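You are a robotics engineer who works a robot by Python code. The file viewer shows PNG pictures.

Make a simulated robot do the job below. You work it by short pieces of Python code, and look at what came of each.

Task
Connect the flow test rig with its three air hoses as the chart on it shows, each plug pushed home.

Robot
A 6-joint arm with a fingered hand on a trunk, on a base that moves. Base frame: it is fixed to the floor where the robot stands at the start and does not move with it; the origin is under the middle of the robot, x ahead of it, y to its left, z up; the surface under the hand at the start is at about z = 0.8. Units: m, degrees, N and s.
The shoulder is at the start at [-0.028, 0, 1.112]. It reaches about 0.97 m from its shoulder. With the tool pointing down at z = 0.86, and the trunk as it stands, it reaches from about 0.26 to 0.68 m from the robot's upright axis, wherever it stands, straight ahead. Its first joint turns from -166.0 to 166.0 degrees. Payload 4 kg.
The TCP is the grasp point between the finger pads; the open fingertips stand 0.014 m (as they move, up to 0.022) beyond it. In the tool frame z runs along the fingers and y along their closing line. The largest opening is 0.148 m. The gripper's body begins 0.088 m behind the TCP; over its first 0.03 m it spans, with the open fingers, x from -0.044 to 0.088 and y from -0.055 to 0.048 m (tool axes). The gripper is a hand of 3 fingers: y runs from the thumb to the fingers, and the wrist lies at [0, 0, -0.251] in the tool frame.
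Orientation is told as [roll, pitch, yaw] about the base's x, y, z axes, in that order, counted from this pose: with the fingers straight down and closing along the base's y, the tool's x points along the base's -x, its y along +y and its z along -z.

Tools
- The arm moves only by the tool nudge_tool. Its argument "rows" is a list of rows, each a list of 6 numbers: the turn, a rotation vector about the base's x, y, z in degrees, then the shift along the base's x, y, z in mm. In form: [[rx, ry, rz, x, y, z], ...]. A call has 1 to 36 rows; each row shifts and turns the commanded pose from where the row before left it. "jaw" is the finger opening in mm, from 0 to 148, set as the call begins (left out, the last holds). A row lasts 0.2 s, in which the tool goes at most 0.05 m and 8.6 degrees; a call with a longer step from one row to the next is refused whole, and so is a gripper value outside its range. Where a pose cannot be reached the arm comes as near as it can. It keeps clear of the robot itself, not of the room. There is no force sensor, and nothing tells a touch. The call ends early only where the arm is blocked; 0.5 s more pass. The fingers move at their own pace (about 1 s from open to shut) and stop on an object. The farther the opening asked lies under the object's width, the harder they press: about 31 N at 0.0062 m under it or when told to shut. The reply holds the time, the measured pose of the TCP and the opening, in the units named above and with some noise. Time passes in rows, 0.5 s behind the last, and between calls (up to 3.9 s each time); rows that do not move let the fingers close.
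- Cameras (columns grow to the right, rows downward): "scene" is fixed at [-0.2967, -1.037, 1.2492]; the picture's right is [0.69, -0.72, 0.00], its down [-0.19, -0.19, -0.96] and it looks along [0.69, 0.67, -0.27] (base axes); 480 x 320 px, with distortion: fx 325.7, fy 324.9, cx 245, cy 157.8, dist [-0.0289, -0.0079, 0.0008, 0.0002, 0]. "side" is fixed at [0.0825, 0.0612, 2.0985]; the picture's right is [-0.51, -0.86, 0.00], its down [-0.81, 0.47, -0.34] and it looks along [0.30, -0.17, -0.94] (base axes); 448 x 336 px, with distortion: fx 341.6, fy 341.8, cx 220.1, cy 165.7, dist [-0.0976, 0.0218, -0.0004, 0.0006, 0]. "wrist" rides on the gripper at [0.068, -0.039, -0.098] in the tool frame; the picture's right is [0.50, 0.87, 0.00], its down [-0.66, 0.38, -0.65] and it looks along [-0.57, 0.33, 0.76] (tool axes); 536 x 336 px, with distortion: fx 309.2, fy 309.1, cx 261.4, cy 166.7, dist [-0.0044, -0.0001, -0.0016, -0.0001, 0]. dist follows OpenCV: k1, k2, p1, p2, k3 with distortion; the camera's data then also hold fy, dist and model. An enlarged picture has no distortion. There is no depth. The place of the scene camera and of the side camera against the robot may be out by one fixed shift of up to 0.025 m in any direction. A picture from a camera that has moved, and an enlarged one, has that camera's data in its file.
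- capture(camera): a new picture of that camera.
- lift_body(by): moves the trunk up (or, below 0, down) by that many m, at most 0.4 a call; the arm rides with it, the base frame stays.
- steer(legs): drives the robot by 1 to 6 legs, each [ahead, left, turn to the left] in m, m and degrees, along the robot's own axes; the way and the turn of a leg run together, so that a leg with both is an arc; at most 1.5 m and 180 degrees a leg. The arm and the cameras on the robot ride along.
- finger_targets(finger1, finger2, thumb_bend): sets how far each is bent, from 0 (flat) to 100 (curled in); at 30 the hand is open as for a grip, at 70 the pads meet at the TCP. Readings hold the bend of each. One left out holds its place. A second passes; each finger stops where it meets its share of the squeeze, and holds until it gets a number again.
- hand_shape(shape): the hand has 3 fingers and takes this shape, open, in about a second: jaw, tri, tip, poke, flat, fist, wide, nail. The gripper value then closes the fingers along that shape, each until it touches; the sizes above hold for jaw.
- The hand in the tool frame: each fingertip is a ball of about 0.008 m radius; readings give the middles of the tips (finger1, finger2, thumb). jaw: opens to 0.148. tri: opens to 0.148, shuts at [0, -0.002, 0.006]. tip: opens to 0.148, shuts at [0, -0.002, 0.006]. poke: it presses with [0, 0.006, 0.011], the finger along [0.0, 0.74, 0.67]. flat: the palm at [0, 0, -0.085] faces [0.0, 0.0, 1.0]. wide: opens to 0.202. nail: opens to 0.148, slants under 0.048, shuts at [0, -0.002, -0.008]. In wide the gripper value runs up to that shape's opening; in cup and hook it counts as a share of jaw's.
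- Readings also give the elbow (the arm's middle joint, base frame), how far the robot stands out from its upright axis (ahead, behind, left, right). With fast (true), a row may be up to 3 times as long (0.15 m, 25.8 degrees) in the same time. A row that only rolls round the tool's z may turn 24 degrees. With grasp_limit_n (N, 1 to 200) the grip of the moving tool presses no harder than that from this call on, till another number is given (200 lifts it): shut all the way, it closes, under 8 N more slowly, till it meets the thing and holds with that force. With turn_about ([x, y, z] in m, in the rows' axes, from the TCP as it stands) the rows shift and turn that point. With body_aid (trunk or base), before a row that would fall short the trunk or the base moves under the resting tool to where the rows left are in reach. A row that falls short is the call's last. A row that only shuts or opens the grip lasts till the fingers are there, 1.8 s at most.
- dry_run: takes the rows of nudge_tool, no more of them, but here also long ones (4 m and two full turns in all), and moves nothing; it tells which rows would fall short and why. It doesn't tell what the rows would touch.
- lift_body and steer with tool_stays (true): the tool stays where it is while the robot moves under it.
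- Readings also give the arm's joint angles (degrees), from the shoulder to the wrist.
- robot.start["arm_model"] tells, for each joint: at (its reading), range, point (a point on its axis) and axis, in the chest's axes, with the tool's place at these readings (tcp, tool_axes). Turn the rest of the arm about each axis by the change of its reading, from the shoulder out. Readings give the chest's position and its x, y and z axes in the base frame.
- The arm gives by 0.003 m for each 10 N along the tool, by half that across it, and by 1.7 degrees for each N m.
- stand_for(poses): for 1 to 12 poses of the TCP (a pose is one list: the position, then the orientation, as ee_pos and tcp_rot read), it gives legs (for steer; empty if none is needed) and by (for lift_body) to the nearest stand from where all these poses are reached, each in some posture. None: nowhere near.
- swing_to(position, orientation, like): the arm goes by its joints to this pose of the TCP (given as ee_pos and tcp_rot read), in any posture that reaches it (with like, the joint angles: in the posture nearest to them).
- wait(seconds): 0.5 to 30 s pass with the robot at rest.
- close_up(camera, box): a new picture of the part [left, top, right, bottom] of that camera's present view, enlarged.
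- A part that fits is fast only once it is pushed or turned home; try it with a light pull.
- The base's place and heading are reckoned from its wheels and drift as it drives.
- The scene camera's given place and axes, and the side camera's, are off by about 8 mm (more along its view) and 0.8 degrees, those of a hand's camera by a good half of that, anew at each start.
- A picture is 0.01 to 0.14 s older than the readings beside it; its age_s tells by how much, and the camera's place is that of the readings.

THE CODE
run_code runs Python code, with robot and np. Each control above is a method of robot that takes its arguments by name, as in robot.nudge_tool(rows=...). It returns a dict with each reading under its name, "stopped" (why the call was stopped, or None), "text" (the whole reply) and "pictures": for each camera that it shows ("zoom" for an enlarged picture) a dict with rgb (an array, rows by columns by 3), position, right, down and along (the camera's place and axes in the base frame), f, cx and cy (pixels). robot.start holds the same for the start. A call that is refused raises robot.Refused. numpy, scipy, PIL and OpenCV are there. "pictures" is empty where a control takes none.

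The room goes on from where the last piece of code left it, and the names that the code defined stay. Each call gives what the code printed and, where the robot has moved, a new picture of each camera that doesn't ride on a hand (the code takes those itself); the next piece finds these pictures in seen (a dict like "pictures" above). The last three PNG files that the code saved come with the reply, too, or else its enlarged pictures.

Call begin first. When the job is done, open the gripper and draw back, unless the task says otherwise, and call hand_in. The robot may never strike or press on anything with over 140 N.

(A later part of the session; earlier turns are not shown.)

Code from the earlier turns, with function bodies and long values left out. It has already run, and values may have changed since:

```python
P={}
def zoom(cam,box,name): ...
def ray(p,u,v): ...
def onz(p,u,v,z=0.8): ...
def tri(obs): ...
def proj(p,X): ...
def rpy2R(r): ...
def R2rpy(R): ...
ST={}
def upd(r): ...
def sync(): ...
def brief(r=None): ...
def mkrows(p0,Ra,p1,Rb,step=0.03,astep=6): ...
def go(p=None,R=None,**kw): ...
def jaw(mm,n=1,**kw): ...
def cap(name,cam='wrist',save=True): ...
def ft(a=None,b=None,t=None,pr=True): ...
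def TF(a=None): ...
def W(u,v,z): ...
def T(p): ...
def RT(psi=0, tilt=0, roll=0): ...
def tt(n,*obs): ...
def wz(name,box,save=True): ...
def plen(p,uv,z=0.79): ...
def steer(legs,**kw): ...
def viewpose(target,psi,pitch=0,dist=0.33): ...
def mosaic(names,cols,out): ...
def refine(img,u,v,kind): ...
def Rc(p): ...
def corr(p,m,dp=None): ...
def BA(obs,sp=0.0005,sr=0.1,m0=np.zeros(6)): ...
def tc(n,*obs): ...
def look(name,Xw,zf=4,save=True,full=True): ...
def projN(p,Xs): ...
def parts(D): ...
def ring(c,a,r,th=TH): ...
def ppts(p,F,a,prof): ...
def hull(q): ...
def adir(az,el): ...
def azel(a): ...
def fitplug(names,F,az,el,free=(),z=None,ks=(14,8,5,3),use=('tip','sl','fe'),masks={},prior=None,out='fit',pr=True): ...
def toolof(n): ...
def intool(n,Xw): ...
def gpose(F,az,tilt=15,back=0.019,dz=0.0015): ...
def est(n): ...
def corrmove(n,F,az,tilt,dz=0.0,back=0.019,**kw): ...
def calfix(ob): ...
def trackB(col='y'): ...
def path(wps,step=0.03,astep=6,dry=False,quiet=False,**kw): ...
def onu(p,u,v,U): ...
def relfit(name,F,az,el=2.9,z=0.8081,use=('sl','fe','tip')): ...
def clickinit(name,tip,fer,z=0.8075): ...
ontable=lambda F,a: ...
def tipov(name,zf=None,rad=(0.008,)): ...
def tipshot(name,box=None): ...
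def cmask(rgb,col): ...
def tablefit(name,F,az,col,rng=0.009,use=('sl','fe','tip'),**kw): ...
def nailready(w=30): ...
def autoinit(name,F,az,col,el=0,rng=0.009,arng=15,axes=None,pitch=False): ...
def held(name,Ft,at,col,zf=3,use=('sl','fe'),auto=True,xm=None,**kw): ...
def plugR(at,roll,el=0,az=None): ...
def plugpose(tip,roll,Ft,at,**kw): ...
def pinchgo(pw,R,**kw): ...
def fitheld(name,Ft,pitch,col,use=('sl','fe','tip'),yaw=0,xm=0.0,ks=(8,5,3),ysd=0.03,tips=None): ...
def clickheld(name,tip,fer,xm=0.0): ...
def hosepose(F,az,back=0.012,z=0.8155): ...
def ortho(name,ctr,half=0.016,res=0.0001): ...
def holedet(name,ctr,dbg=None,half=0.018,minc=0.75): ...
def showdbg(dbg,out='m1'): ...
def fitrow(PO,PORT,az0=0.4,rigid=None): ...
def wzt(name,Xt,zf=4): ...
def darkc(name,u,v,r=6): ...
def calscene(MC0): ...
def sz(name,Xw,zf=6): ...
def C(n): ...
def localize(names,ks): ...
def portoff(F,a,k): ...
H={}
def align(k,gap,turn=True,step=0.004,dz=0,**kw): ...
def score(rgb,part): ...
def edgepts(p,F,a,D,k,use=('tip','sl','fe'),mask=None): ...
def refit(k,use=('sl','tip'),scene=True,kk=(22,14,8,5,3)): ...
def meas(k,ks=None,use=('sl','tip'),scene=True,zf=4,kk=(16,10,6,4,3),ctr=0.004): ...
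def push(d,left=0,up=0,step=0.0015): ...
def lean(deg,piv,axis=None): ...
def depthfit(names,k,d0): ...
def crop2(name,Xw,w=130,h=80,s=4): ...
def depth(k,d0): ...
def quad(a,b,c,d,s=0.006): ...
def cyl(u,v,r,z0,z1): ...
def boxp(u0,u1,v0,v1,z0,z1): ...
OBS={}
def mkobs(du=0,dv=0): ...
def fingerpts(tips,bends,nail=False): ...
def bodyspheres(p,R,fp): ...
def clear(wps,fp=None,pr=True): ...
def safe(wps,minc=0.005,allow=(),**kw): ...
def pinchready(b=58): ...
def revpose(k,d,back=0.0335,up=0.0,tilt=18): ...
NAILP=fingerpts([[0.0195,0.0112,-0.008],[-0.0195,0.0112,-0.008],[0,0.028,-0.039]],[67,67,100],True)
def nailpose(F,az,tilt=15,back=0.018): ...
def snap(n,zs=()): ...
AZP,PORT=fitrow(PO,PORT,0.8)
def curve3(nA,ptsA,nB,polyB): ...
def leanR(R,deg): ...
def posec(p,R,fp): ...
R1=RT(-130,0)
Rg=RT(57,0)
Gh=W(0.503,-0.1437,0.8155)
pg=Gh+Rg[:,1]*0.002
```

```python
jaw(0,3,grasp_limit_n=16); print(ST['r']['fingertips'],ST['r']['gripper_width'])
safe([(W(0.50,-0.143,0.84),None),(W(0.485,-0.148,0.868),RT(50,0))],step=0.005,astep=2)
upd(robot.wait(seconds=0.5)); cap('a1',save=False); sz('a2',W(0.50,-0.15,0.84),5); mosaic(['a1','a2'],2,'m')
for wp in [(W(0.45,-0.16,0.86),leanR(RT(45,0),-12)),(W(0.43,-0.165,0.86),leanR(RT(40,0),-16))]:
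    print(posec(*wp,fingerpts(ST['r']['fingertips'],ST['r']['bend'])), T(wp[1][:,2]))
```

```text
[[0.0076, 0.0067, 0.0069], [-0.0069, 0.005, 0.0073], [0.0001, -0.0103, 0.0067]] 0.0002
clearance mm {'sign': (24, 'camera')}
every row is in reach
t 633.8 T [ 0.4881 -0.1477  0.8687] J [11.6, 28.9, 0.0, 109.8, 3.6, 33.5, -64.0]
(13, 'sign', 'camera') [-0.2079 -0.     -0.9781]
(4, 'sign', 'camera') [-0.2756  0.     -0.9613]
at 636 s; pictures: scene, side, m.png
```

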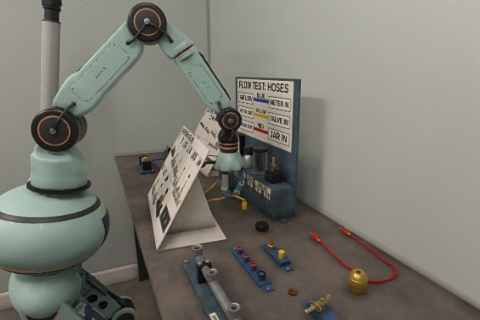

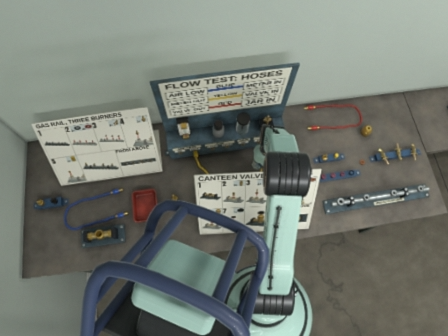

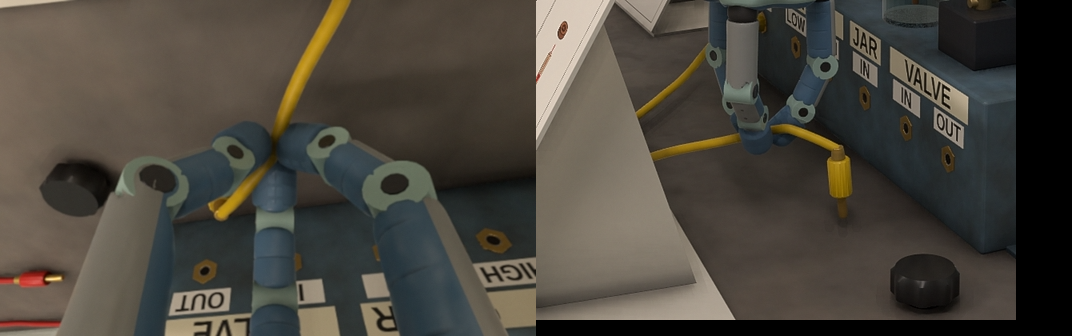

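```python
Ra=leanR(RT(50,0),-6); Rb=leanR(RT(48,0),-11)
safe([(W(0.47,-0.146,0.862),Ra),(W(0.45,-0.144,0.848),Rb),(W(0.425,-0.142,0.838),Rb)],step=0.005,astep=2,minc=0.008)
upd(robot.wait(seconds=2)); cap('a1',save=False); sz('a2',W(0.48,-0.15,0.83),5); mosaic(['a1','a2'],2,'m')
```

```text
clearance mm {'sign': (-1, 'camera')}
Traceback (most recent call last):
  File "code125", line 2, in <module>
    safe([(W(0.47,-0.146,0.862),Ra),(W(0.45,-0.144,0.848),Rb),(W(0.425,-0.142,0.838),Rb)],step=0.005,astep=2,minc=0.008)
    ~~~~^^^^^^^^^^^^^^^^^^^^^^^^^^^^^^^^^^^^^^^^^^^^^^^^^^^^^^^^^^^^^^^^^^^^^^^^^^^^^^^^^^^^^^^^^^^^^^^^^^^^^^^^^^^^^^^^
  File "code91", line 58, in safe
    if bad: raise RuntimeError('too near: %s'%bad)
            ^^^^^^^^^^^^^^^^^^^^^^^^^^^^^^^^^^^^^^
RuntimeError: too near: {'sign': (np.float64(-0.000727084146772073), 'camera')}
at 636 s; pictures: none, as the robot has not moved
```

```python
fp=fingerpts(ST['r']['fingertips'],ST['r']['bend'])
for psi in (50,35,20):
  for ln in (-8,-12,-16):
    print(psi,ln,[(u,posec(W(u,-0.145,0.835),leanR(RT(psi,0),ln),fp)[::2]) for u in (0.445,0.435,0.425,0.415)])
```

```text
50 -8 [(0.445, (14, 'camera')), (0.435, (6, 'camera')), (0.425, (-3, 'camera')), (0.415, (-11, 'camera'))]
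50 -12 [(0.445, (19, 'camera')), (0.435, (11, 'camera')), (0.425, (2, 'camera')), (0.415, (-7, 'camera'))]
50 -16 [(0.445, (25, 'camera')), (0.435, (16, 'camera')), (0.425, (8, 'camera')), (0.415, (-1, 'camera'))]
35 -8 [(0.445, (19, 'camera')), (0.435, (10, 'camera')), (0.425, (2, 'camera')), (0.415, (-7, 'camera'))]
35 -12 [(0.445, (24, 'camera')), (0.435, (16, 'camera')), (0.425, (7, 'camera')), (0.415, (-2, 'camera'))]
35 -16 [(0.445, (30, 'camera')), (0.435, (21, 'camera')), (0.425, (13, 'camera')), (0.415, (4, 'camera'))]
20 -8 [(0.445, (29, 'camera')), (0.435, (20, 'camera')), (0.425, (12, 'camera')), (0.415, (3, 'camera'))]
20 -12 [(0.445, (35, 'camera')), (0.435, (26, 'camera')), (0.425, (17, 'camera')), (0.415, (9, 'camera'))]
20 -16 [(0.445, (41, 'camera')), (0.435, (32, 'camera')), (0.425, (23, 'camera')), (0.415, (15, 'camera'))]
at 636 s; pictures: none, as the robot has not moved
```

```python
Ra=leanR(RT(45,0),-7); Rb=leanR(RT(35,0),-15)
safe([(W(0.47,-0.144,0.864),Ra),(W(0.45,-0.140,0.852),Rb),(W(0.432,-0.137,0.842),Rb)],step=0.005,astep=2,minc=0.010)
upd(robot.wait(seconds=2)); cap('a1',save=False); sz('a2',W(0.48,-0.15,0.83),5); mosaic(['a1','a2'],2,'m')
```

```text
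clearance mm {'sign': (13, 'camera')}
every row is in reach
t 643.5 T [ 0.4338 -0.1372  0.8424] J [9.9, 33.8, 0.0, 108.1, -1.3, 44.4, -43.6]
at 646 s; pictures: scene, side, m.png
```

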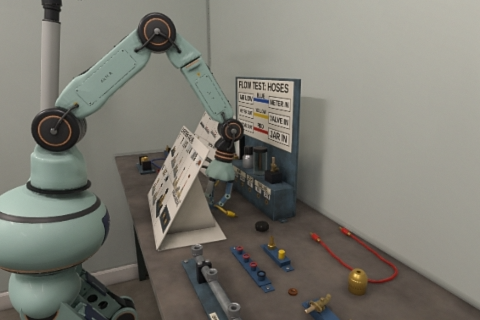

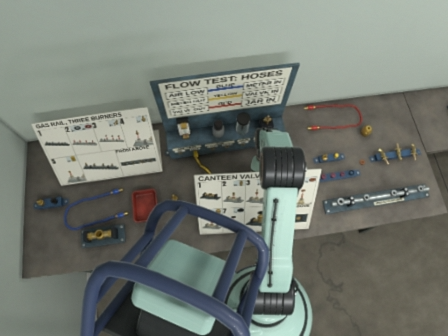

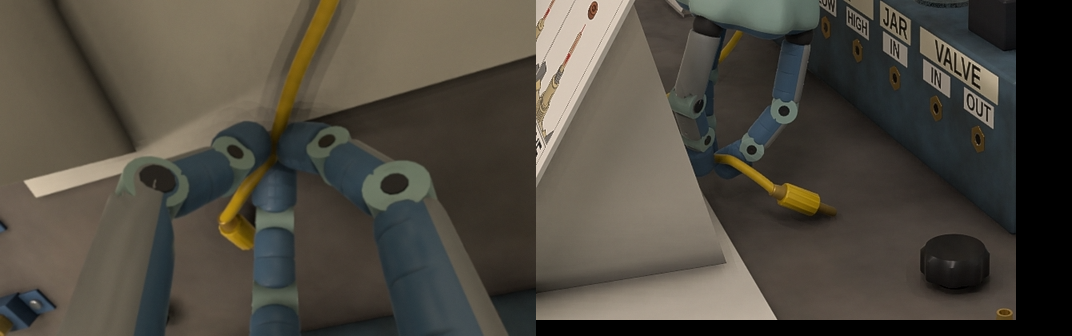

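```python
Ra=leanR(RT(45,0),-7); Rc_=RT(50,0)
safe([(W(0.455,-0.135,0.858),Rb),(W(0.478,-0.13,0.876),Ra),(W(0.51,-0.125,0.876),Rc_)],step=0.005,astep=2,minc=0.010)
upd(robot.wait(seconds=1.5)); cap('a1',save=False); sz('a2',W(0.53,-0.15,0.84),5); mosaic(['a1','a2'],2,'m')
```

```text
clearance mm {'sign': (16, 'camera')}
every row is in reach
t 649.9 T [ 0.5122 -0.1272  0.876 ] J [8.5, 29.9, 0.0, 105.5, 2.3, 36.5, -59.8]
at 653 s; pictures: scene, side, m.png
```

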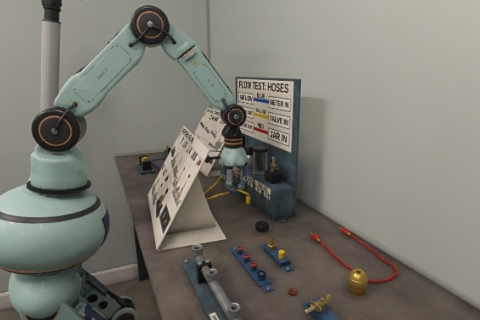

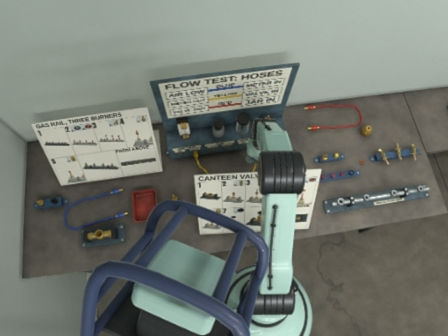

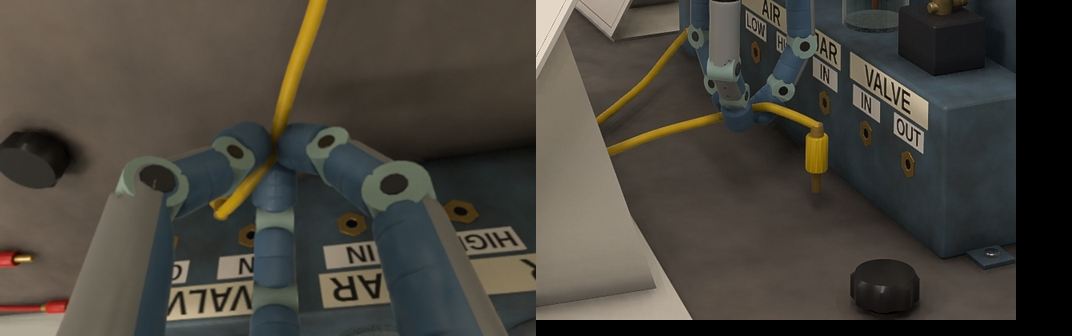

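```python
fe=T(tc('fer',('a1',219,214),('a2',282,125)))
t=T(ST['cp']); z0=t[2]-(fe[2]-0.848)
hd=np.radians(172); wps=[]
for th in (0,15,30,45,60,72,80):
    s=0.048*np.sin(np.radians(th)); wps.append((W(t[0]+s*np.cos(hd),t[1]+s*np.sin(hd),z0-0.048*(1-np.cos(np.radians(th)))-0.0005*(th>0)),None))
safe(wps,step=0.004,minc=0.002)
upd(robot.wait(seconds=1)); cap('a1',save=False); sz('a2',W(0.51,-0.15,0.83),5)
mosaic(['a1','a2'],2,'m')
```

```text
fer [ 0.5511 -0.1625  0.8659] [0.0004, 0.0004]
clearance mm {'sign': (14, 'wrist')}
every row is in reach
t 658.0 T [ 0.4658 -0.121   0.8196] J [8.6, 32.8, 0.0, 115.0, 3.3, 24.2, -61.1]
at 659 s; pictures: scene, side, m.png
```

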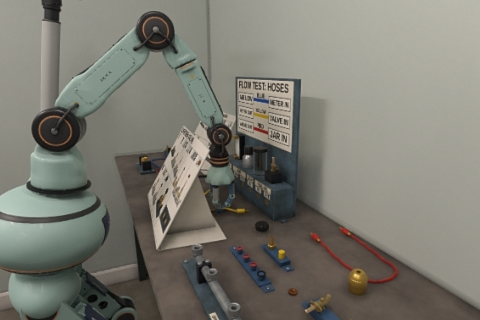

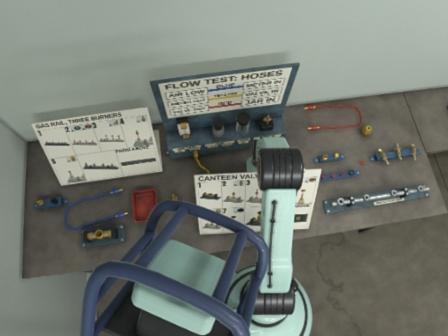

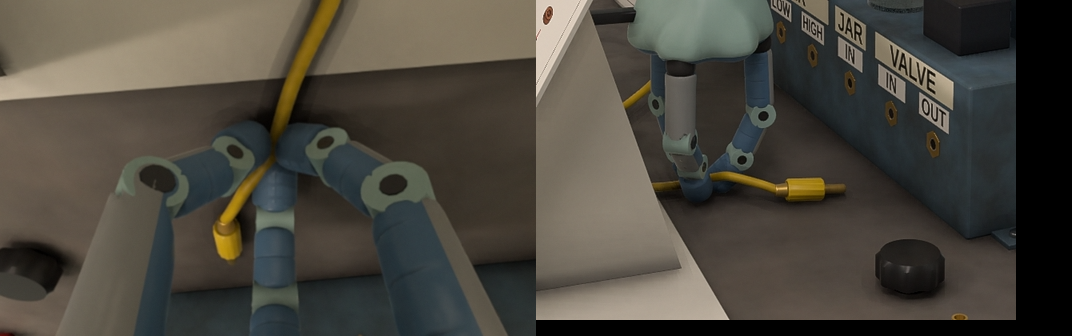

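```python
go(ST['cp']+adir(-12,0)*0.008+[0,0,-0.002],None,step=0.002)
upd(robot.wait(seconds=1)); sz('a1',W(0.51,-0.15,0.83),5)
jaw(4,3,grasp_limit_n=3); sz('a2',W(0.51,-0.15,0.83),5); print(ST['r']['fingertips'])
jaw(9,3); sz('a3',W(0.51,-0.15,0.83),5); cap('a4',save=False); print(ST['r']['fingertips'])
mosaic(['a1','a2','a3','a4'],2,'m')
```

```text
t 660.4 T [ 0.4714 -0.1232  0.8152] J [8.5, 33.6, 0.0, 113.6, 3.3, 24.7, -61.0]
[[0.0084, 0.0051, 0.0058], [-0.0088, 0.0068, 0.0063], [-0.0005, -0.0128, 0.006]]
[[0.0105, 0.0058, 0.0048], [-0.0096, 0.0061, 0.0049], [0.0, -0.0129, 0.0053]]
at 664 s; pictures: scene, side, m.png
```

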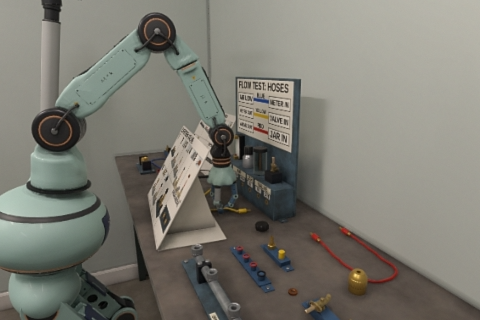

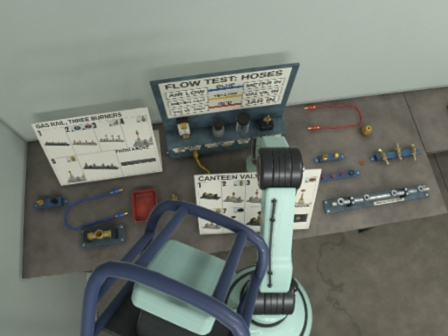

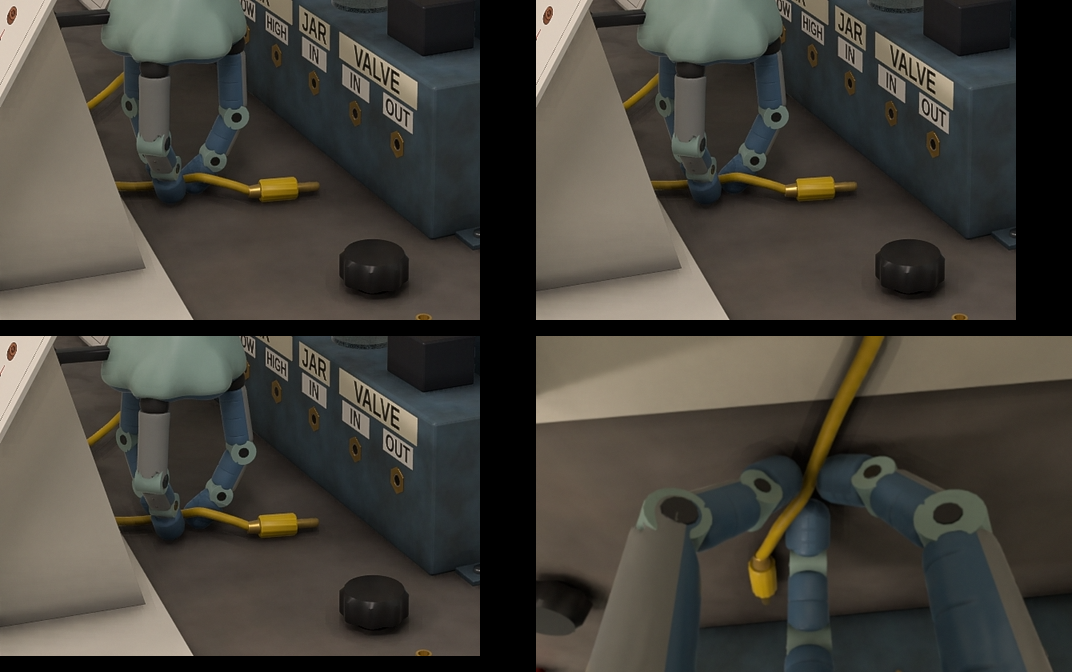

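```python
jaw(18,3); upd(robot.wait(seconds=0.5))
t=T(ST['cp'])
safe([(W(t[0]+0.002,t[1],0.84),None)],step=0.005)
safe([(W(0.505,-0.135,0.865),RT(30,0)),(W(0.515,-0.15,0.865),RT(-10,0))],step=0.01)
upd(robot.wait(seconds=0.5)); look('a5',W(0.535,-0.16,0.8075),4,save=False); sz('a6',W(0.535,-0.165,0.81),6); mosaic(['a5_f','a5','a6'],2,'m')
```

```text
clearance mm {'sign': (23, 'wrist')}
every row is in reach
t 667.1 T [ 0.4748 -0.1204  0.8412] J [8.3, 30.5, 0.0, 113.5, 2.8, 27.9, -60.4]
every row is in reach
t 670.0 T [ 0.5145 -0.1528  0.8664] J [11.3, 31.7, 0.0, 104.2, 3.1, 35.9, -3.3]
at 670 s; pictures: scene, side, m.png
```

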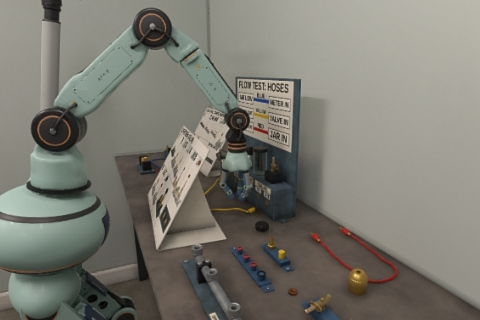

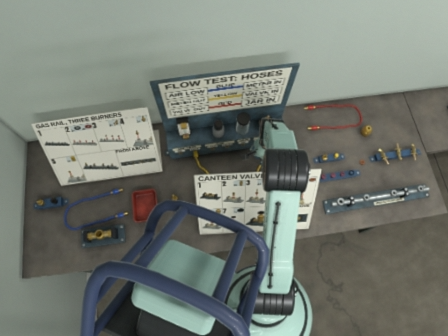

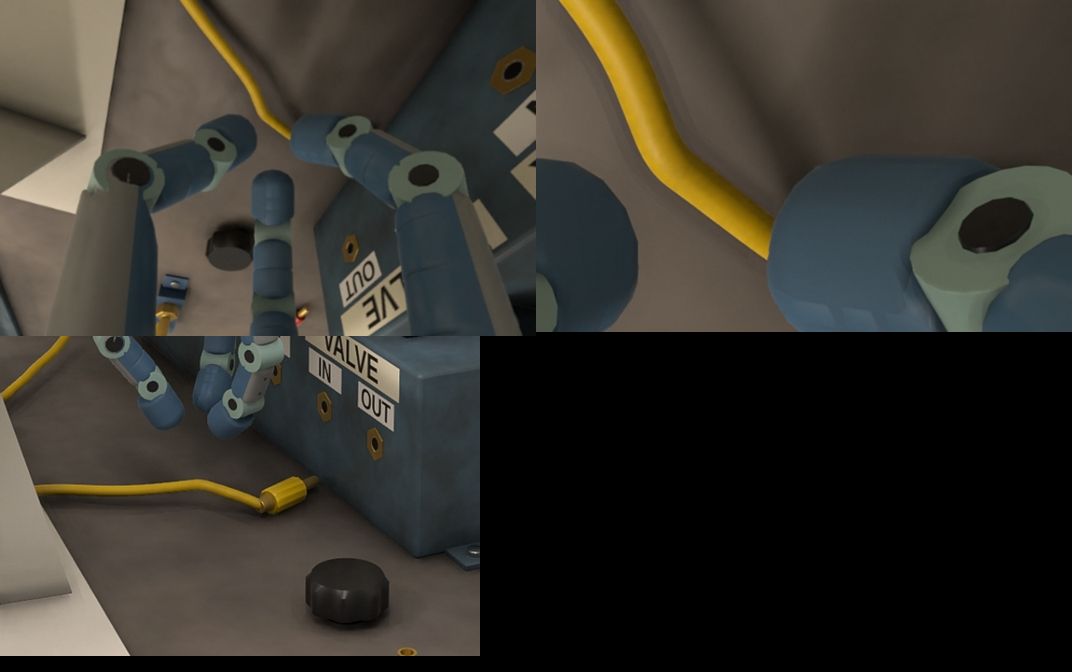

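```python
safe([(W(0.525,-0.19,0.875),RT(0,0))],step=0.01)
upd(robot.wait(seconds=1.5)); look('a5',W(0.56,-0.16,0.8075),3,save=False); sz('a6',W(0.535,-0.165,0.81),6); mosaic(['a5_f','a5','a6'],2,'m')
```

```text
every row is in reach
t 671.9 T [ 0.5263 -0.1916  0.8773] J [15.5, 33.0, 0.0, 99.6, 4.1, 39.6, -18.2]
at 673 s; pictures: scene, side, m.png
```

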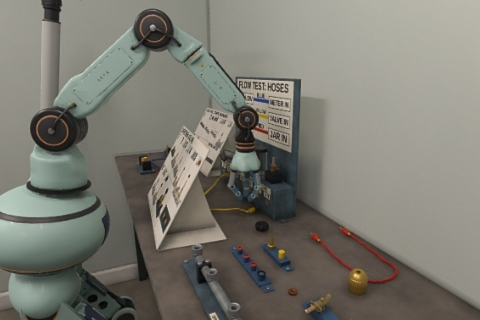

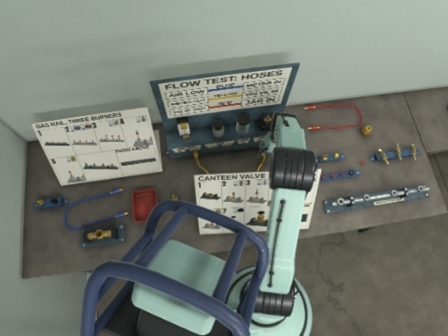

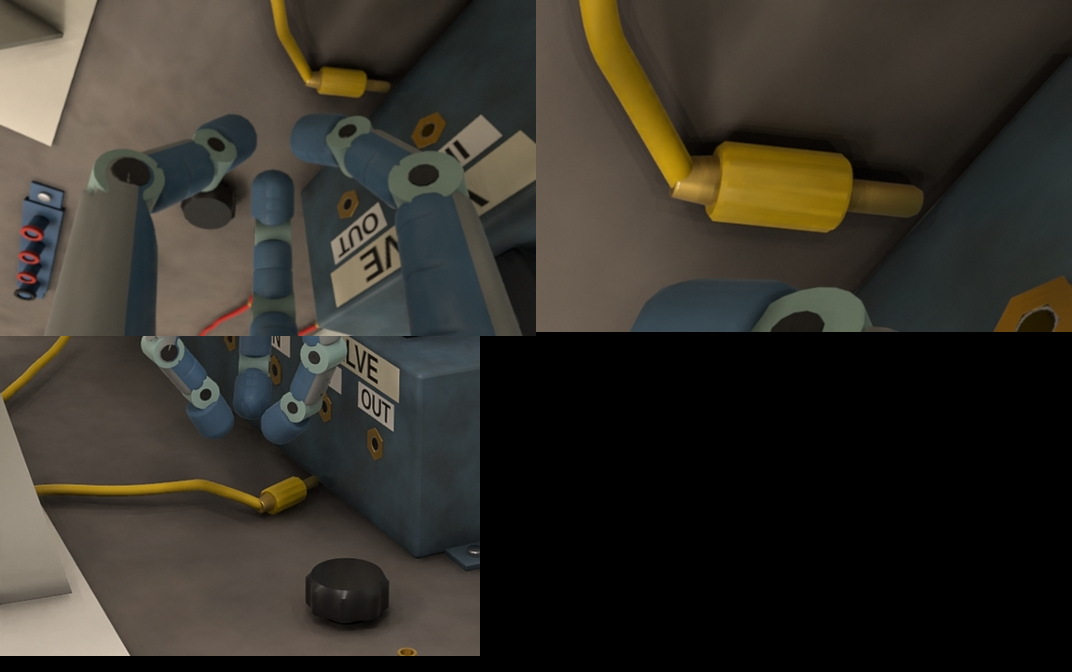

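```python
F0,az0=clickinit('a5',(922-536,203),(676-536,183)); print(T(F0),az0)
F,a=autoinit('a5',F0,az0,'y')
FB,aB,_=fitplug(['a5','a6'],F,azel(a)[0],3,ks=(10,6,4,3),out='m')
print('tip',T(FB+aB*0.016),'fer',T(FB-aB*0.032))
print('face base',T(onz(C('a5'),1000-536,130,0.80)),T(onz(C('a5'),870-536,268,0.80)))
print(np.round(np.array(NAILP)*1000,1))
for az in (0,8,azel(aB)[0]):
  for tilt in (12,15,18,21):
    F=FB-aB*0.032+adir(az,0)*0.032; F[2]=0.8075
    p,R=nailpose(F,az,tilt,0.02); Cw,rr,lab=bodyspheres(p,R,NAILP); Ct=Cw@TF()
    print(round(az),tilt,'face',np.round((0.5935-Ct[:14,0]-rr[:14])*1000).astype(int).tolist(),'sign',round((OBS['sign'].query(Cw)[0]-rr).min()*1000))
```

```text
[ 0.5704 -0.1614  0.8075] 25.16260271775732
F [ 0.5693 -0.1609  0.8086] az,el [24.12  1.04] med 0.41 {}
tip [ 0.5839 -0.1544  0.8089] fer [ 0.5401 -0.174   0.8081]
face base [ 0.5919 -0.1372  0.8   ] [ 0.5914 -0.1727  0.8   ]
[[ 22.1  12.7  -8.   10.5]
 [ 37.   21.4 -13.4  13.5]
 [ 47.4  27.4 -26.8  12. ]
 [ 57.8  33.4 -40.2  14.5]
 [ 51.8  29.9 -56.5  12.5]
 [ 45.8  26.5 -72.7  12.5]
 [ 39.8  23.  -89.   13. ]
 [-22.1  12.7  -8.   10.5]
 [-37.   21.4 -13.4  13.5]
 [-47.4  27.4 -26.8  12. ]
 [-57.8  33.4 -40.2  14.5]
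 [-51.8  29.9 -56.5  12.5]
 [-45.8  26.5 -72.7  12.5]
 [-39.8  23.  -89.   13. ]
 [  0.   25.  -39.   10.5]
 [  0.   10.8 -27.   13.5]
 [ -0.   -5.6 -34.3  12. ]
 [ -0.  -22.  -41.7  14.5]
 [ -0.  -30.  -57.5  12.5]
 [ -0.  -38.  -73.2  12.5]
 [ -0.  -46.  -89.   13. ]]
0 12 face [26, 16, 14, 9, 18, 24, 31, 26, 16, 14, 9, 18, 24, 31] sign 42
0 15 face [26, 16, 16, 11, 20, 28, 35, 26, 16, 16, 11, 20, 28, 35] sign 32
0 18 face [26, 17, 17, 13, 23, 31, 39, 26, 17, 17, 13, 23, 31, 39] sign 21
0 21 face [26, 17, 18, 15, 26, 35, 43, 26, 17, 18, 15, 26, 35, 43] sign 10
8 12 face [30, 21, 21, 17, 25, 31, 36, 23, 11, 8, 1, 11, 18, 25] sign 42
8 15 face [30, 22, 22, 19, 28, 34, 40, 23, 11, 9, 3, 13, 22, 29] sign 33
8 18 face [30, 22, 24, 21, 30, 38, 45, 23, 12, 10, 5, 16, 25, 34] sign 22
8 21 face [30, 23, 25, 23, 33, 41, 49, 24, 12, 12, 7, 19, 29, 38] sign 11
24 12 face [37, 33, 36, 35, 41, 44, 48, 19, 3, -3, -12, -2, 7, 15] sign 45
24 15 face [37, 34, 37, 37, 43, 48, 52, 19, 3, -2, -10, 1, 10, 19] sign 36
24 18 face [37, 34, 38, 39, 46, 51, 56, 19, 4, 0, -9, 3, 13, 23] sign 28
24 21 face [37, 34, 39, 41, 48, 54, 59, 19, 4, 1, -7, 6, 17, 27] sign 18
at 673 s; pictures: m.png
```

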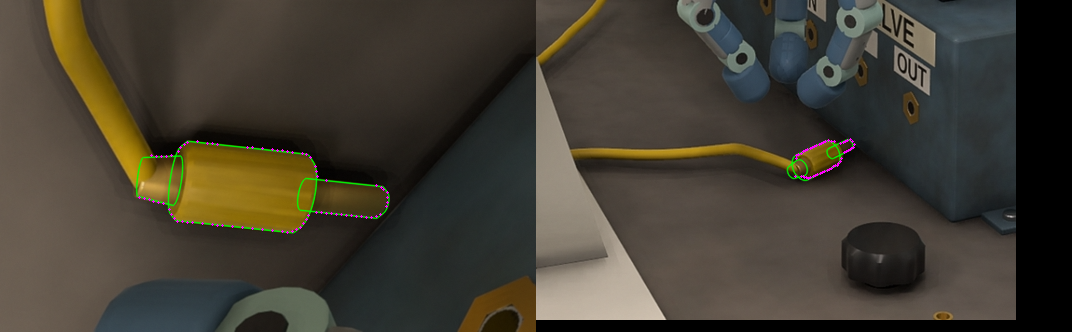

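```python
robot.nudge_tool(rows=[[0]*6],grasp_limit_n=200)
nailready(34)
fer=FB-aB*0.032; fer[2]=0.8075
# centre line through the sleeve, tips about 18 mm ahead of the ferrule end
pc=fer+aB*0.018
p,R=nailpose(pc+adir(1,0)*0.003,1,19,0.006)
print(T(p)); safe([(W(0.535,-0.17,0.87),RT(1,14)),(p+[0,0,0.022]-adir(0,0)*0.004,R)],step=0.008,astep=3,minc=0.002)
upd(robot.wait(seconds=0.5)); look('a5',pc,3,save=False); sz('a6',pc+[0,0,0.02],6); mosaic(['a5_f','a5','a6'],2,'m'); print(ST['r']['fingertips'])
```

```text
[65.0, 65.0, 100.0] [[0.021, 0.0117, -0.0079], [-0.022, 0.0123, -0.0074], [-0.0006, 0.028, -0.0392]]
[ 0.5486 -0.1668  0.8   ]
clearance mm {'sign': (18, 'wrist'), 'rig': (14, 'finger')}
every row is in reach
t 683.5 T [ 0.5458 -0.1687  0.8235] J [14.6, 34.8, 0.0, 113.5, 55.6, 8.6, -68.7]
[[0.021, 0.0117, -0.0079], [-0.022, 0.0123, -0.0074], [-0.0006, 0.028, -0.0392]]
at 684 s; pictures: scene, side, m.png
```

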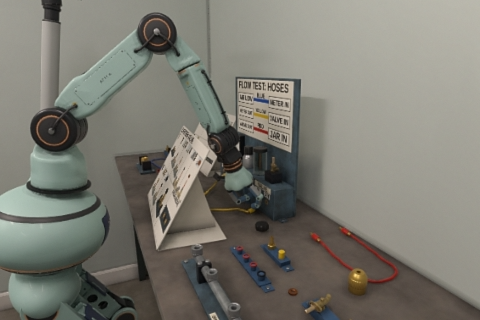

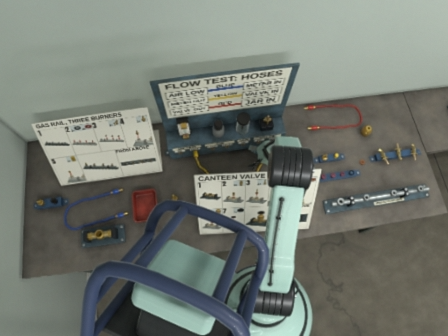

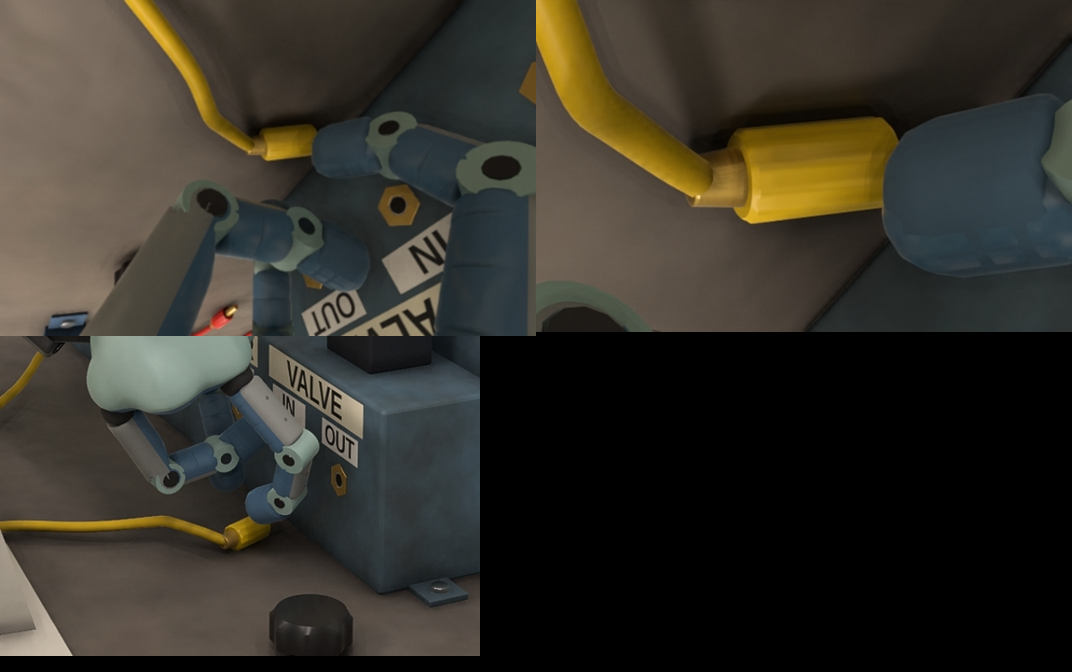

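```python
p1=p+adir(0,0)*0.003+[0,0,0.003]
safe([(p1+[0,0,0.008]-adir(0,0)*0.002,R),(p1,R)],step=0.004,minc=0.002)
look('a1',pc,3,save=False)
safe([(p1+W(0,-0.010,0),R)],step=0.002,minc=0.002); upd(robot.wait(seconds=0.5))
look('a5',pc,3,save=False); sz('a6',pc+[0,0,0.02],6); mosaic(['a1','a5','a5_f','a6'],2,'m')
```

```text
clearance mm {'sign': (20, 'forearm'), 'rig': (7, 'finger')}
every row is in reach
t 685.7 T [ 0.553  -0.1672  0.8026] J [14.2, 38.0, 0.0, 111.6, 62.9, 7.9, -75.7]
clearance mm {'sign': (21, 'forearm'), 'rig': (7, 'finger')}
every row is in reach
t 687.2 T [ 0.5535 -0.1794  0.8035] J [15.4, 38.2, 0.0, 110.9, 61.5, 8.6, -75.4]
at 688 s; pictures: scene, side, m.png
```

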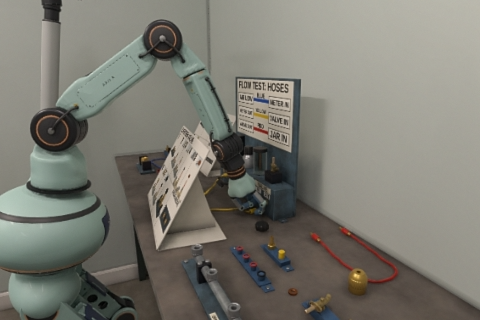

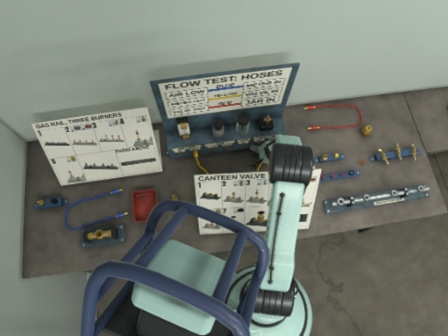

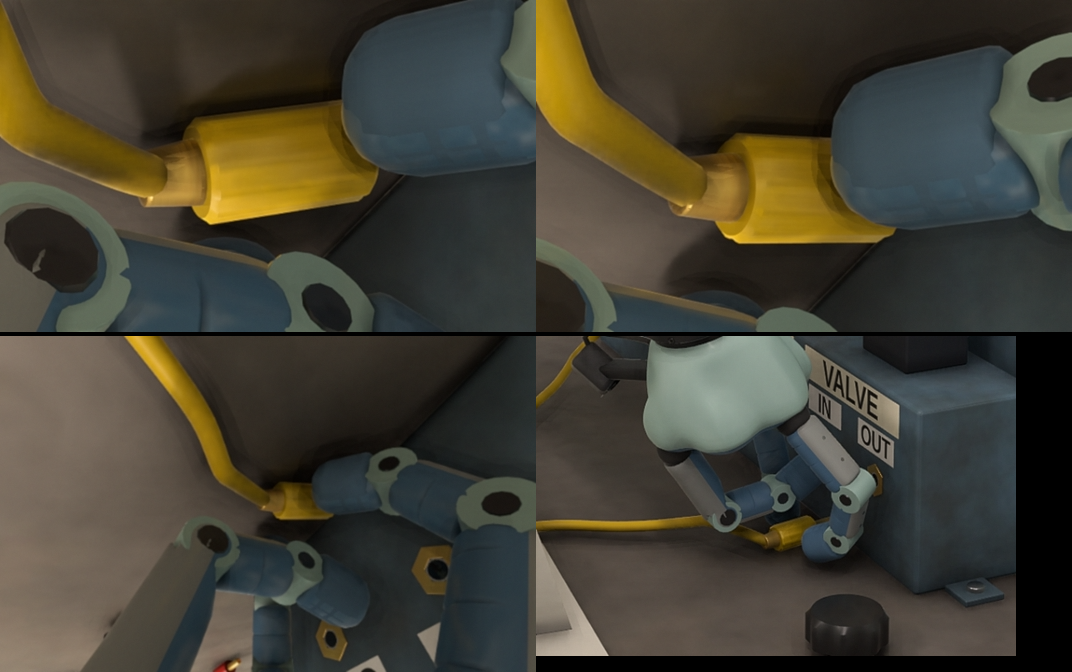

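```python
safe([(p1+W(0,-0.015,0),R)],step=0.002,minc=0.002)
safe([(p1+W(-0.003,-0.008,0),R),(p1+W(-0.004,-0.008,0.02),R),(p1+W(-0.004,-0.028,0.028),R)],step=0.004,minc=0.002); upd(robot.wait(seconds=0.7))
look('a5',pc+W(0.005,-0.008,0),3,save=False); sz('a6',pc+[0,0,0.02],6); mosaic(['a5','a5_f','a6'],2,'m')
```

```text
clearance mm {'sign': (22, 'forearm'), 'rig': (7, 'finger')}
every row is in reach
t 688.7 T [ 0.5542 -0.1841  0.8019] J [16.0, 38.5, 0.0, 110.5, 61.2, 8.9, -75.6]
clearance mm {'sign': (19, 'forearm'), 'rig': (10, 'finger')}
every row is in reach
t 692.1 T [ 0.5487 -0.1967  0.8299] J [17.8, 34.8, 0.0, 111.4, 49.7, 11.3, -65.4]
at 693 s; pictures: scene, side, m.png
```

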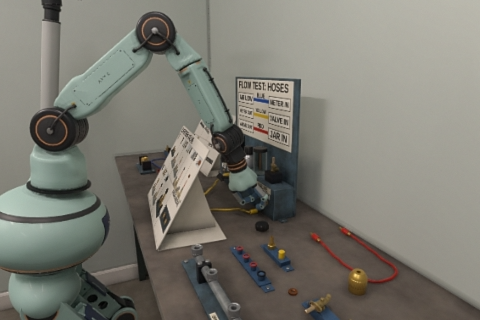

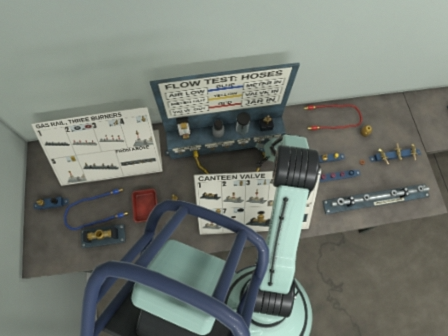

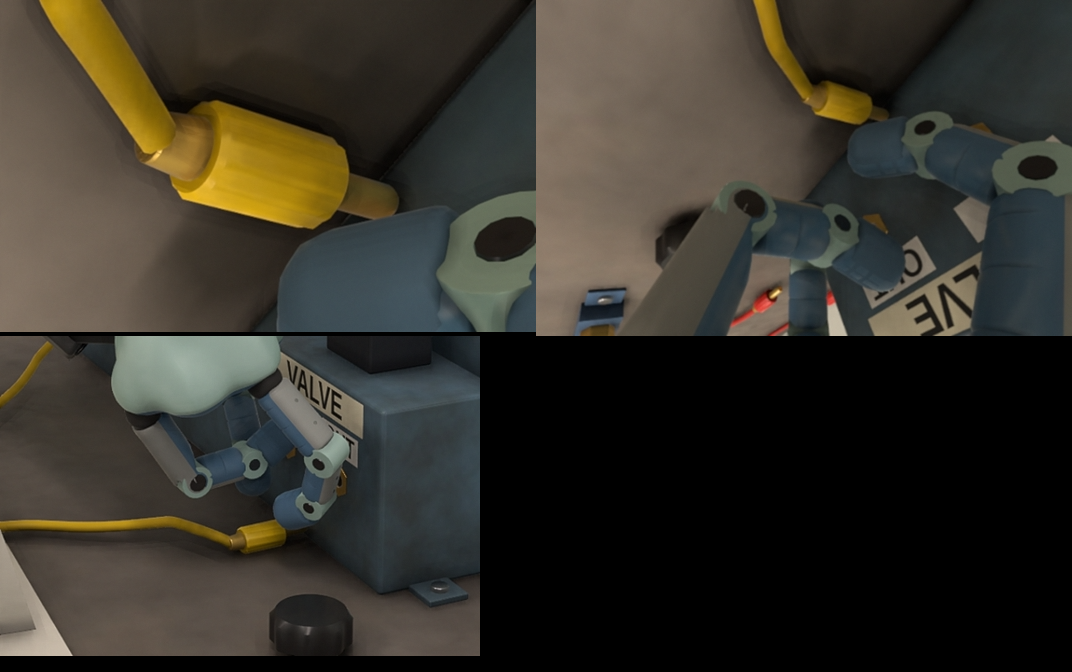

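```python
F0,az0=clickinit('a5',(398,204),(150,148)); print(T(F0),az0)
FB,aB=tablefit('a5',F0,az0,'y'); mosaic(['o_a5'],1,'m')
print('tip',T(FB+aB*0.016),'fer',T(FB-aB*0.032))
azB=azel(aB)[0]
for az in (azB,0,3):
    p,R=nailpose(FB,az,18,0.017); print(az,T(p),posec(p,R,NAILP))
```

```text
[ 0.5744 -0.1751  0.8075] 6.323279167186251
F [ 0.5732 -0.175   0.8073] az,el [ 3.44 -0.53] med 0.46 {}
tip [ 0.5892 -0.1741  0.8072] fer [ 0.5413 -0.1769  0.8076]
3.4354038469044155 [ 0.5511 -0.1763  0.8001] (5, 'rig', 'finger')
0 [ 0.5511 -0.175   0.8001] (7, 'rig', 'finger')
3 [ 0.5511 -0.1762  0.8001] (6, 'rig', 'finger')
at 693 s; pictures: m.png
```

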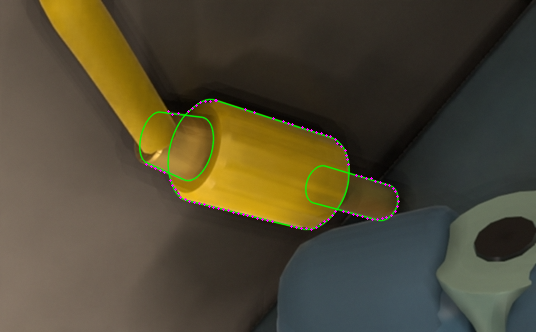

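```python
def avgp(n=3):
    ps=[]
    for i in range(n): upd(robot.wait(seconds=0.5)); ps.append(ST['p'])
    return np.mean(ps,0)
p,R=nailpose(FB,2.5,18,0.018)
safe([(p+[0,0,0.025]-adir(0,0)*0.004,R),(p+[0,0,0.006]-adir(0,0)*0.001,R)],step=0.005,minc=0.002)
e=avgp()-ST['cp']; print('arm offset',T(e)*1000)
pp=p-e; pp[2]=p[2]+0.0012-e[2]
go(pp,R,step=0.002); print('at',T(avgp(2)),'want',T(p))
look('a1',FB-aB*0.015,3,save=False)
ft(84,84); upd(robot.wait(seconds=0.5)); print(ST['r']['fingertips'],ST['r']['bend'])
look('a2',FB-aB*0.015,3,save=False)
go(ST['cp']+[0,0,0.012]-adir(0,0)*0.003,None,step=0.002)
upd(robot.wait(seconds=0.5)); wzt('a3',np.array([0,0.012,0.006]),3); sz('a4',ST['p'],6); print(ST['r']['fingertips'],ST['r']['bend'])
mosaic(['a1','a2','a3','a4'],2,'m')
```

```text
clearance mm {'sign': (24, 'forearm'), 'rig': (7, 'finger')}
every row is in reach
t 694.7 T [ 0.5512 -0.1781  0.8048] J [15.6, 37.9, 0.0, 110.7, 53.4, 9.7, -68.7]
arm offset [ 2.0326 -2.0818 -1.0639]
t 696.9 T [ 0.5488 -0.1745  0.8022] J [15.3, 38.2, 0.0, 111.0, 56.2, 9.2, -71.3]
at [ 0.5488 -0.1746  0.8023] want [ 0.5501 -0.176   0.8001]
(84, 84, None) 0.0324 [70.0, 70.0, 100.0] [[0.0121, 0.0048, 0.0003], [-0.0117, 0.0058, 0.0004], [-0.0001, 0.0278, -0.0403]] None
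[[0.0121, 0.0048, 0.0003], [-0.0117, 0.0058, 0.0004], [-0.0007, 0.0285, -0.0379]] [70.0, 70.0, 100.0]
t 701.6 T [ 0.5465 -0.1745  0.8145] J [15.4, 36.3, 0.0, 111.9, 51.5, 9.8, -66.6]
[[0.0102, 0.0063, -0.0006], [-0.0142, 0.0021, 0.0026], [0.0003, 0.0282, -0.04]] [71.0, 68.0, 100.0]
at 702 s; pictures: scene, side, m.png
```

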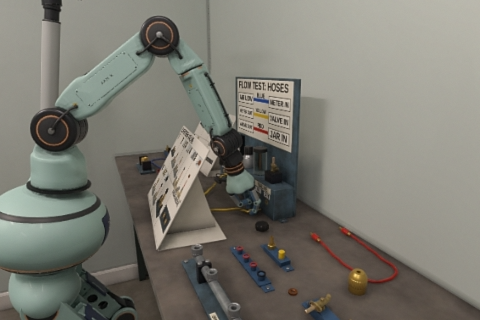

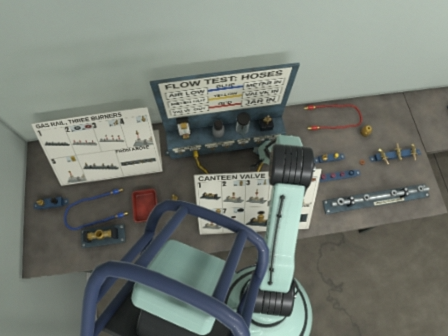

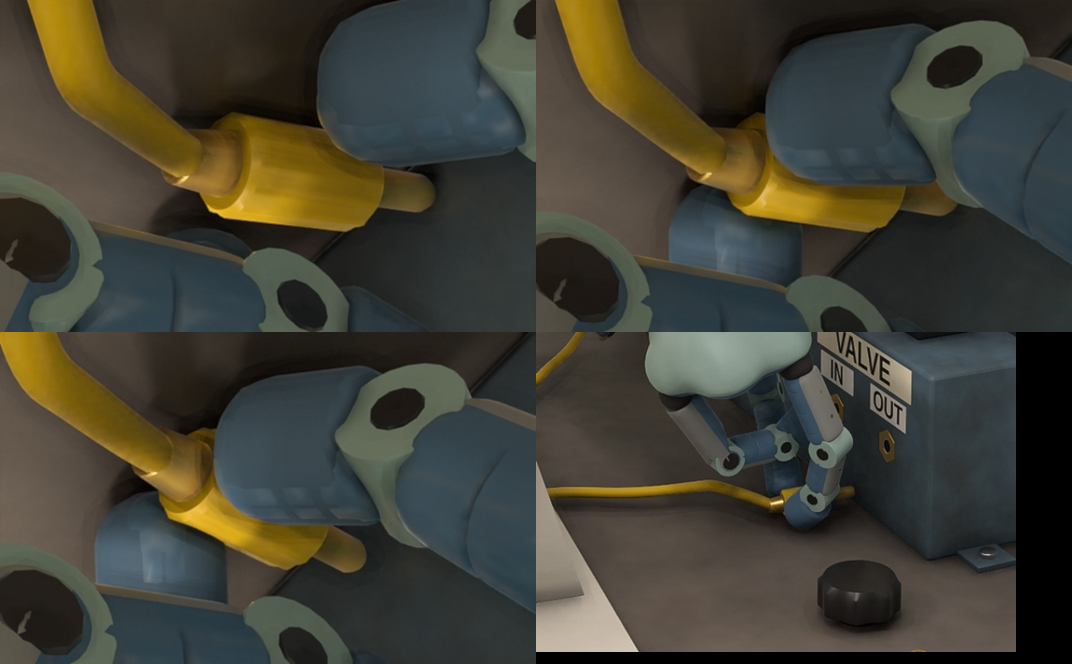

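```python
upd(robot.wait(seconds=1)); print(ST['r']['fingertips'],ST['r']['bend'])
wzt('h0',np.array([0,0.012,0.006]),3); sz('h1',ST['p'],6)
tp,tR=toolof('h0')
t1=tc('tip',('a3',362,225),('a4',318,160)); f1=tc('fer',('a3',160,122),('a4',236,173))
a=(t1-f1)/np.linalg.norm(t1-f1); F=(t1+f1)/2+a*0.008
F,a,_=fitplug(['h0','h1'],F,*azel(a),ks=(14,8,5,3),out='m')
print('in tool',(tR.T@(F-tp))*1000,tR.T@a)
```

```text
[[0.0102, 0.0063, -0.0006], [-0.0142, 0.0021, 0.0026], [0.0003, 0.0282, -0.04]] [71.0, 68.0, 100.0]
tip [ 0.5875 -0.1832  0.8139] [0.0001, 0.0001]
fer [ 0.5413 -0.1755  0.8106] [0.0007, 0.0007]
F [ 0.5701 -0.1803  0.8134] az,el [-10.62   3.55] med 0.82 {}
in tool [-4.9512 21.2651  8.8184] [-0.2218  0.9435  0.2464]
at 703 s; pictures: scene, side, m.png
```

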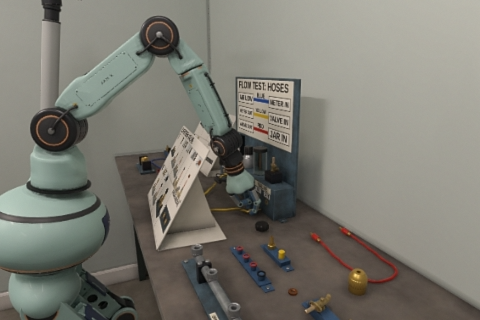

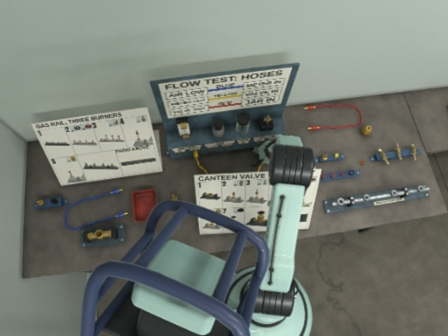

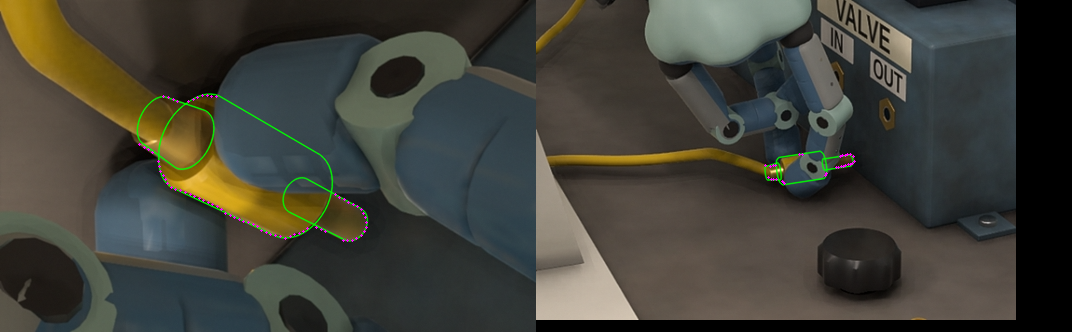

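```python
H.update(F=tR.T@(F-tp),a=tR.T@a,Fw=F,aw=a)
tip=F+a*0.016; tgt=PORT[6]-adir(AZP,0)*0.011; d=tgt-tip; print(T(d))
p0=ST['cp'].copy()
safe([(p0+W(T(d)[0],0.004,0.006),None),(p0+d,None)],step=0.003,minc=0.002)
def meas2(k,use=('sl','tip','fe'),kk=(22,14,8,5,3),zf=3,pw=0.002):
    upd(robot.wait(seconds=0.5)); wzt('h0',H['F']+H['a']*0.0,zf); localize(['h0','h0_f'],[j for j in(k-1,k,k+1) if 1<=j<=7])
    tp,tR=toolof('h0'); sz('h1',tp+tR@H['F']); return refit2(k,use,kk,pw)
def refit2(k,use=('sl','tip','fe'),kk=(22,14,8,5,3),pw=0.002,scene=True):
    p=P['h0']; tp,tR=toolof('h0'); tp=tp+p.get('dp',np.zeros(6))[:3]; F,a=tp+tR@H['F'],tR@H['a']; nm=['h0']+(['h1'] if scene else [])
    piv=F-a*0.016
    F,a,_=fitplug(nm,F,*azel(a),use=use,ks=kk,out=None,pr=False,prior=lambda F_,a_:(F_-a_*0.016-piv)/pw)
    H['F'],H['a']=tR.T@(F-tp),tR.T@a; H['Fw'],H['aw']=F,a; print('in tool',(H['F']*1000).round(1),H['a'].round(3),ST['r']['fingertips'],ST['r']['bend'])
    mosaic(['h0_f']+['o_'+n for n in nm],2,'m1'); H['off']=portoff(F,a,k); return H['off']
meas2(6)
```

```text
[-0.0064  0.0301  0.0367]
clearance mm {'sign': (16, 'wrist'), 'rig': (21, 'finger')}
every row is in reach
t 706.9 T [ 0.5402 -0.145   0.851 ] J [12.0, 30.3, 0.0, 115.2, 36.1, 10.5, -48.2]
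ports seen [('h0_f', 5)] dp [0.  1.5 0.1]
in tool [-5.8 21.9  9.8] [-0.224  0.945  0.237] [[0.0102, 0.0063, -0.0006], [-0.0142, 0.0021, 0.0026], [0.0003, 0.0282, -0.04]] [71.0, 68.0, 100.0]
gap 9.9 mm; tip off axis: left 0.14 up -0.48 mm; az -11.6 el 4.2
at 707 s; pictures: scene, side, m1.png
```

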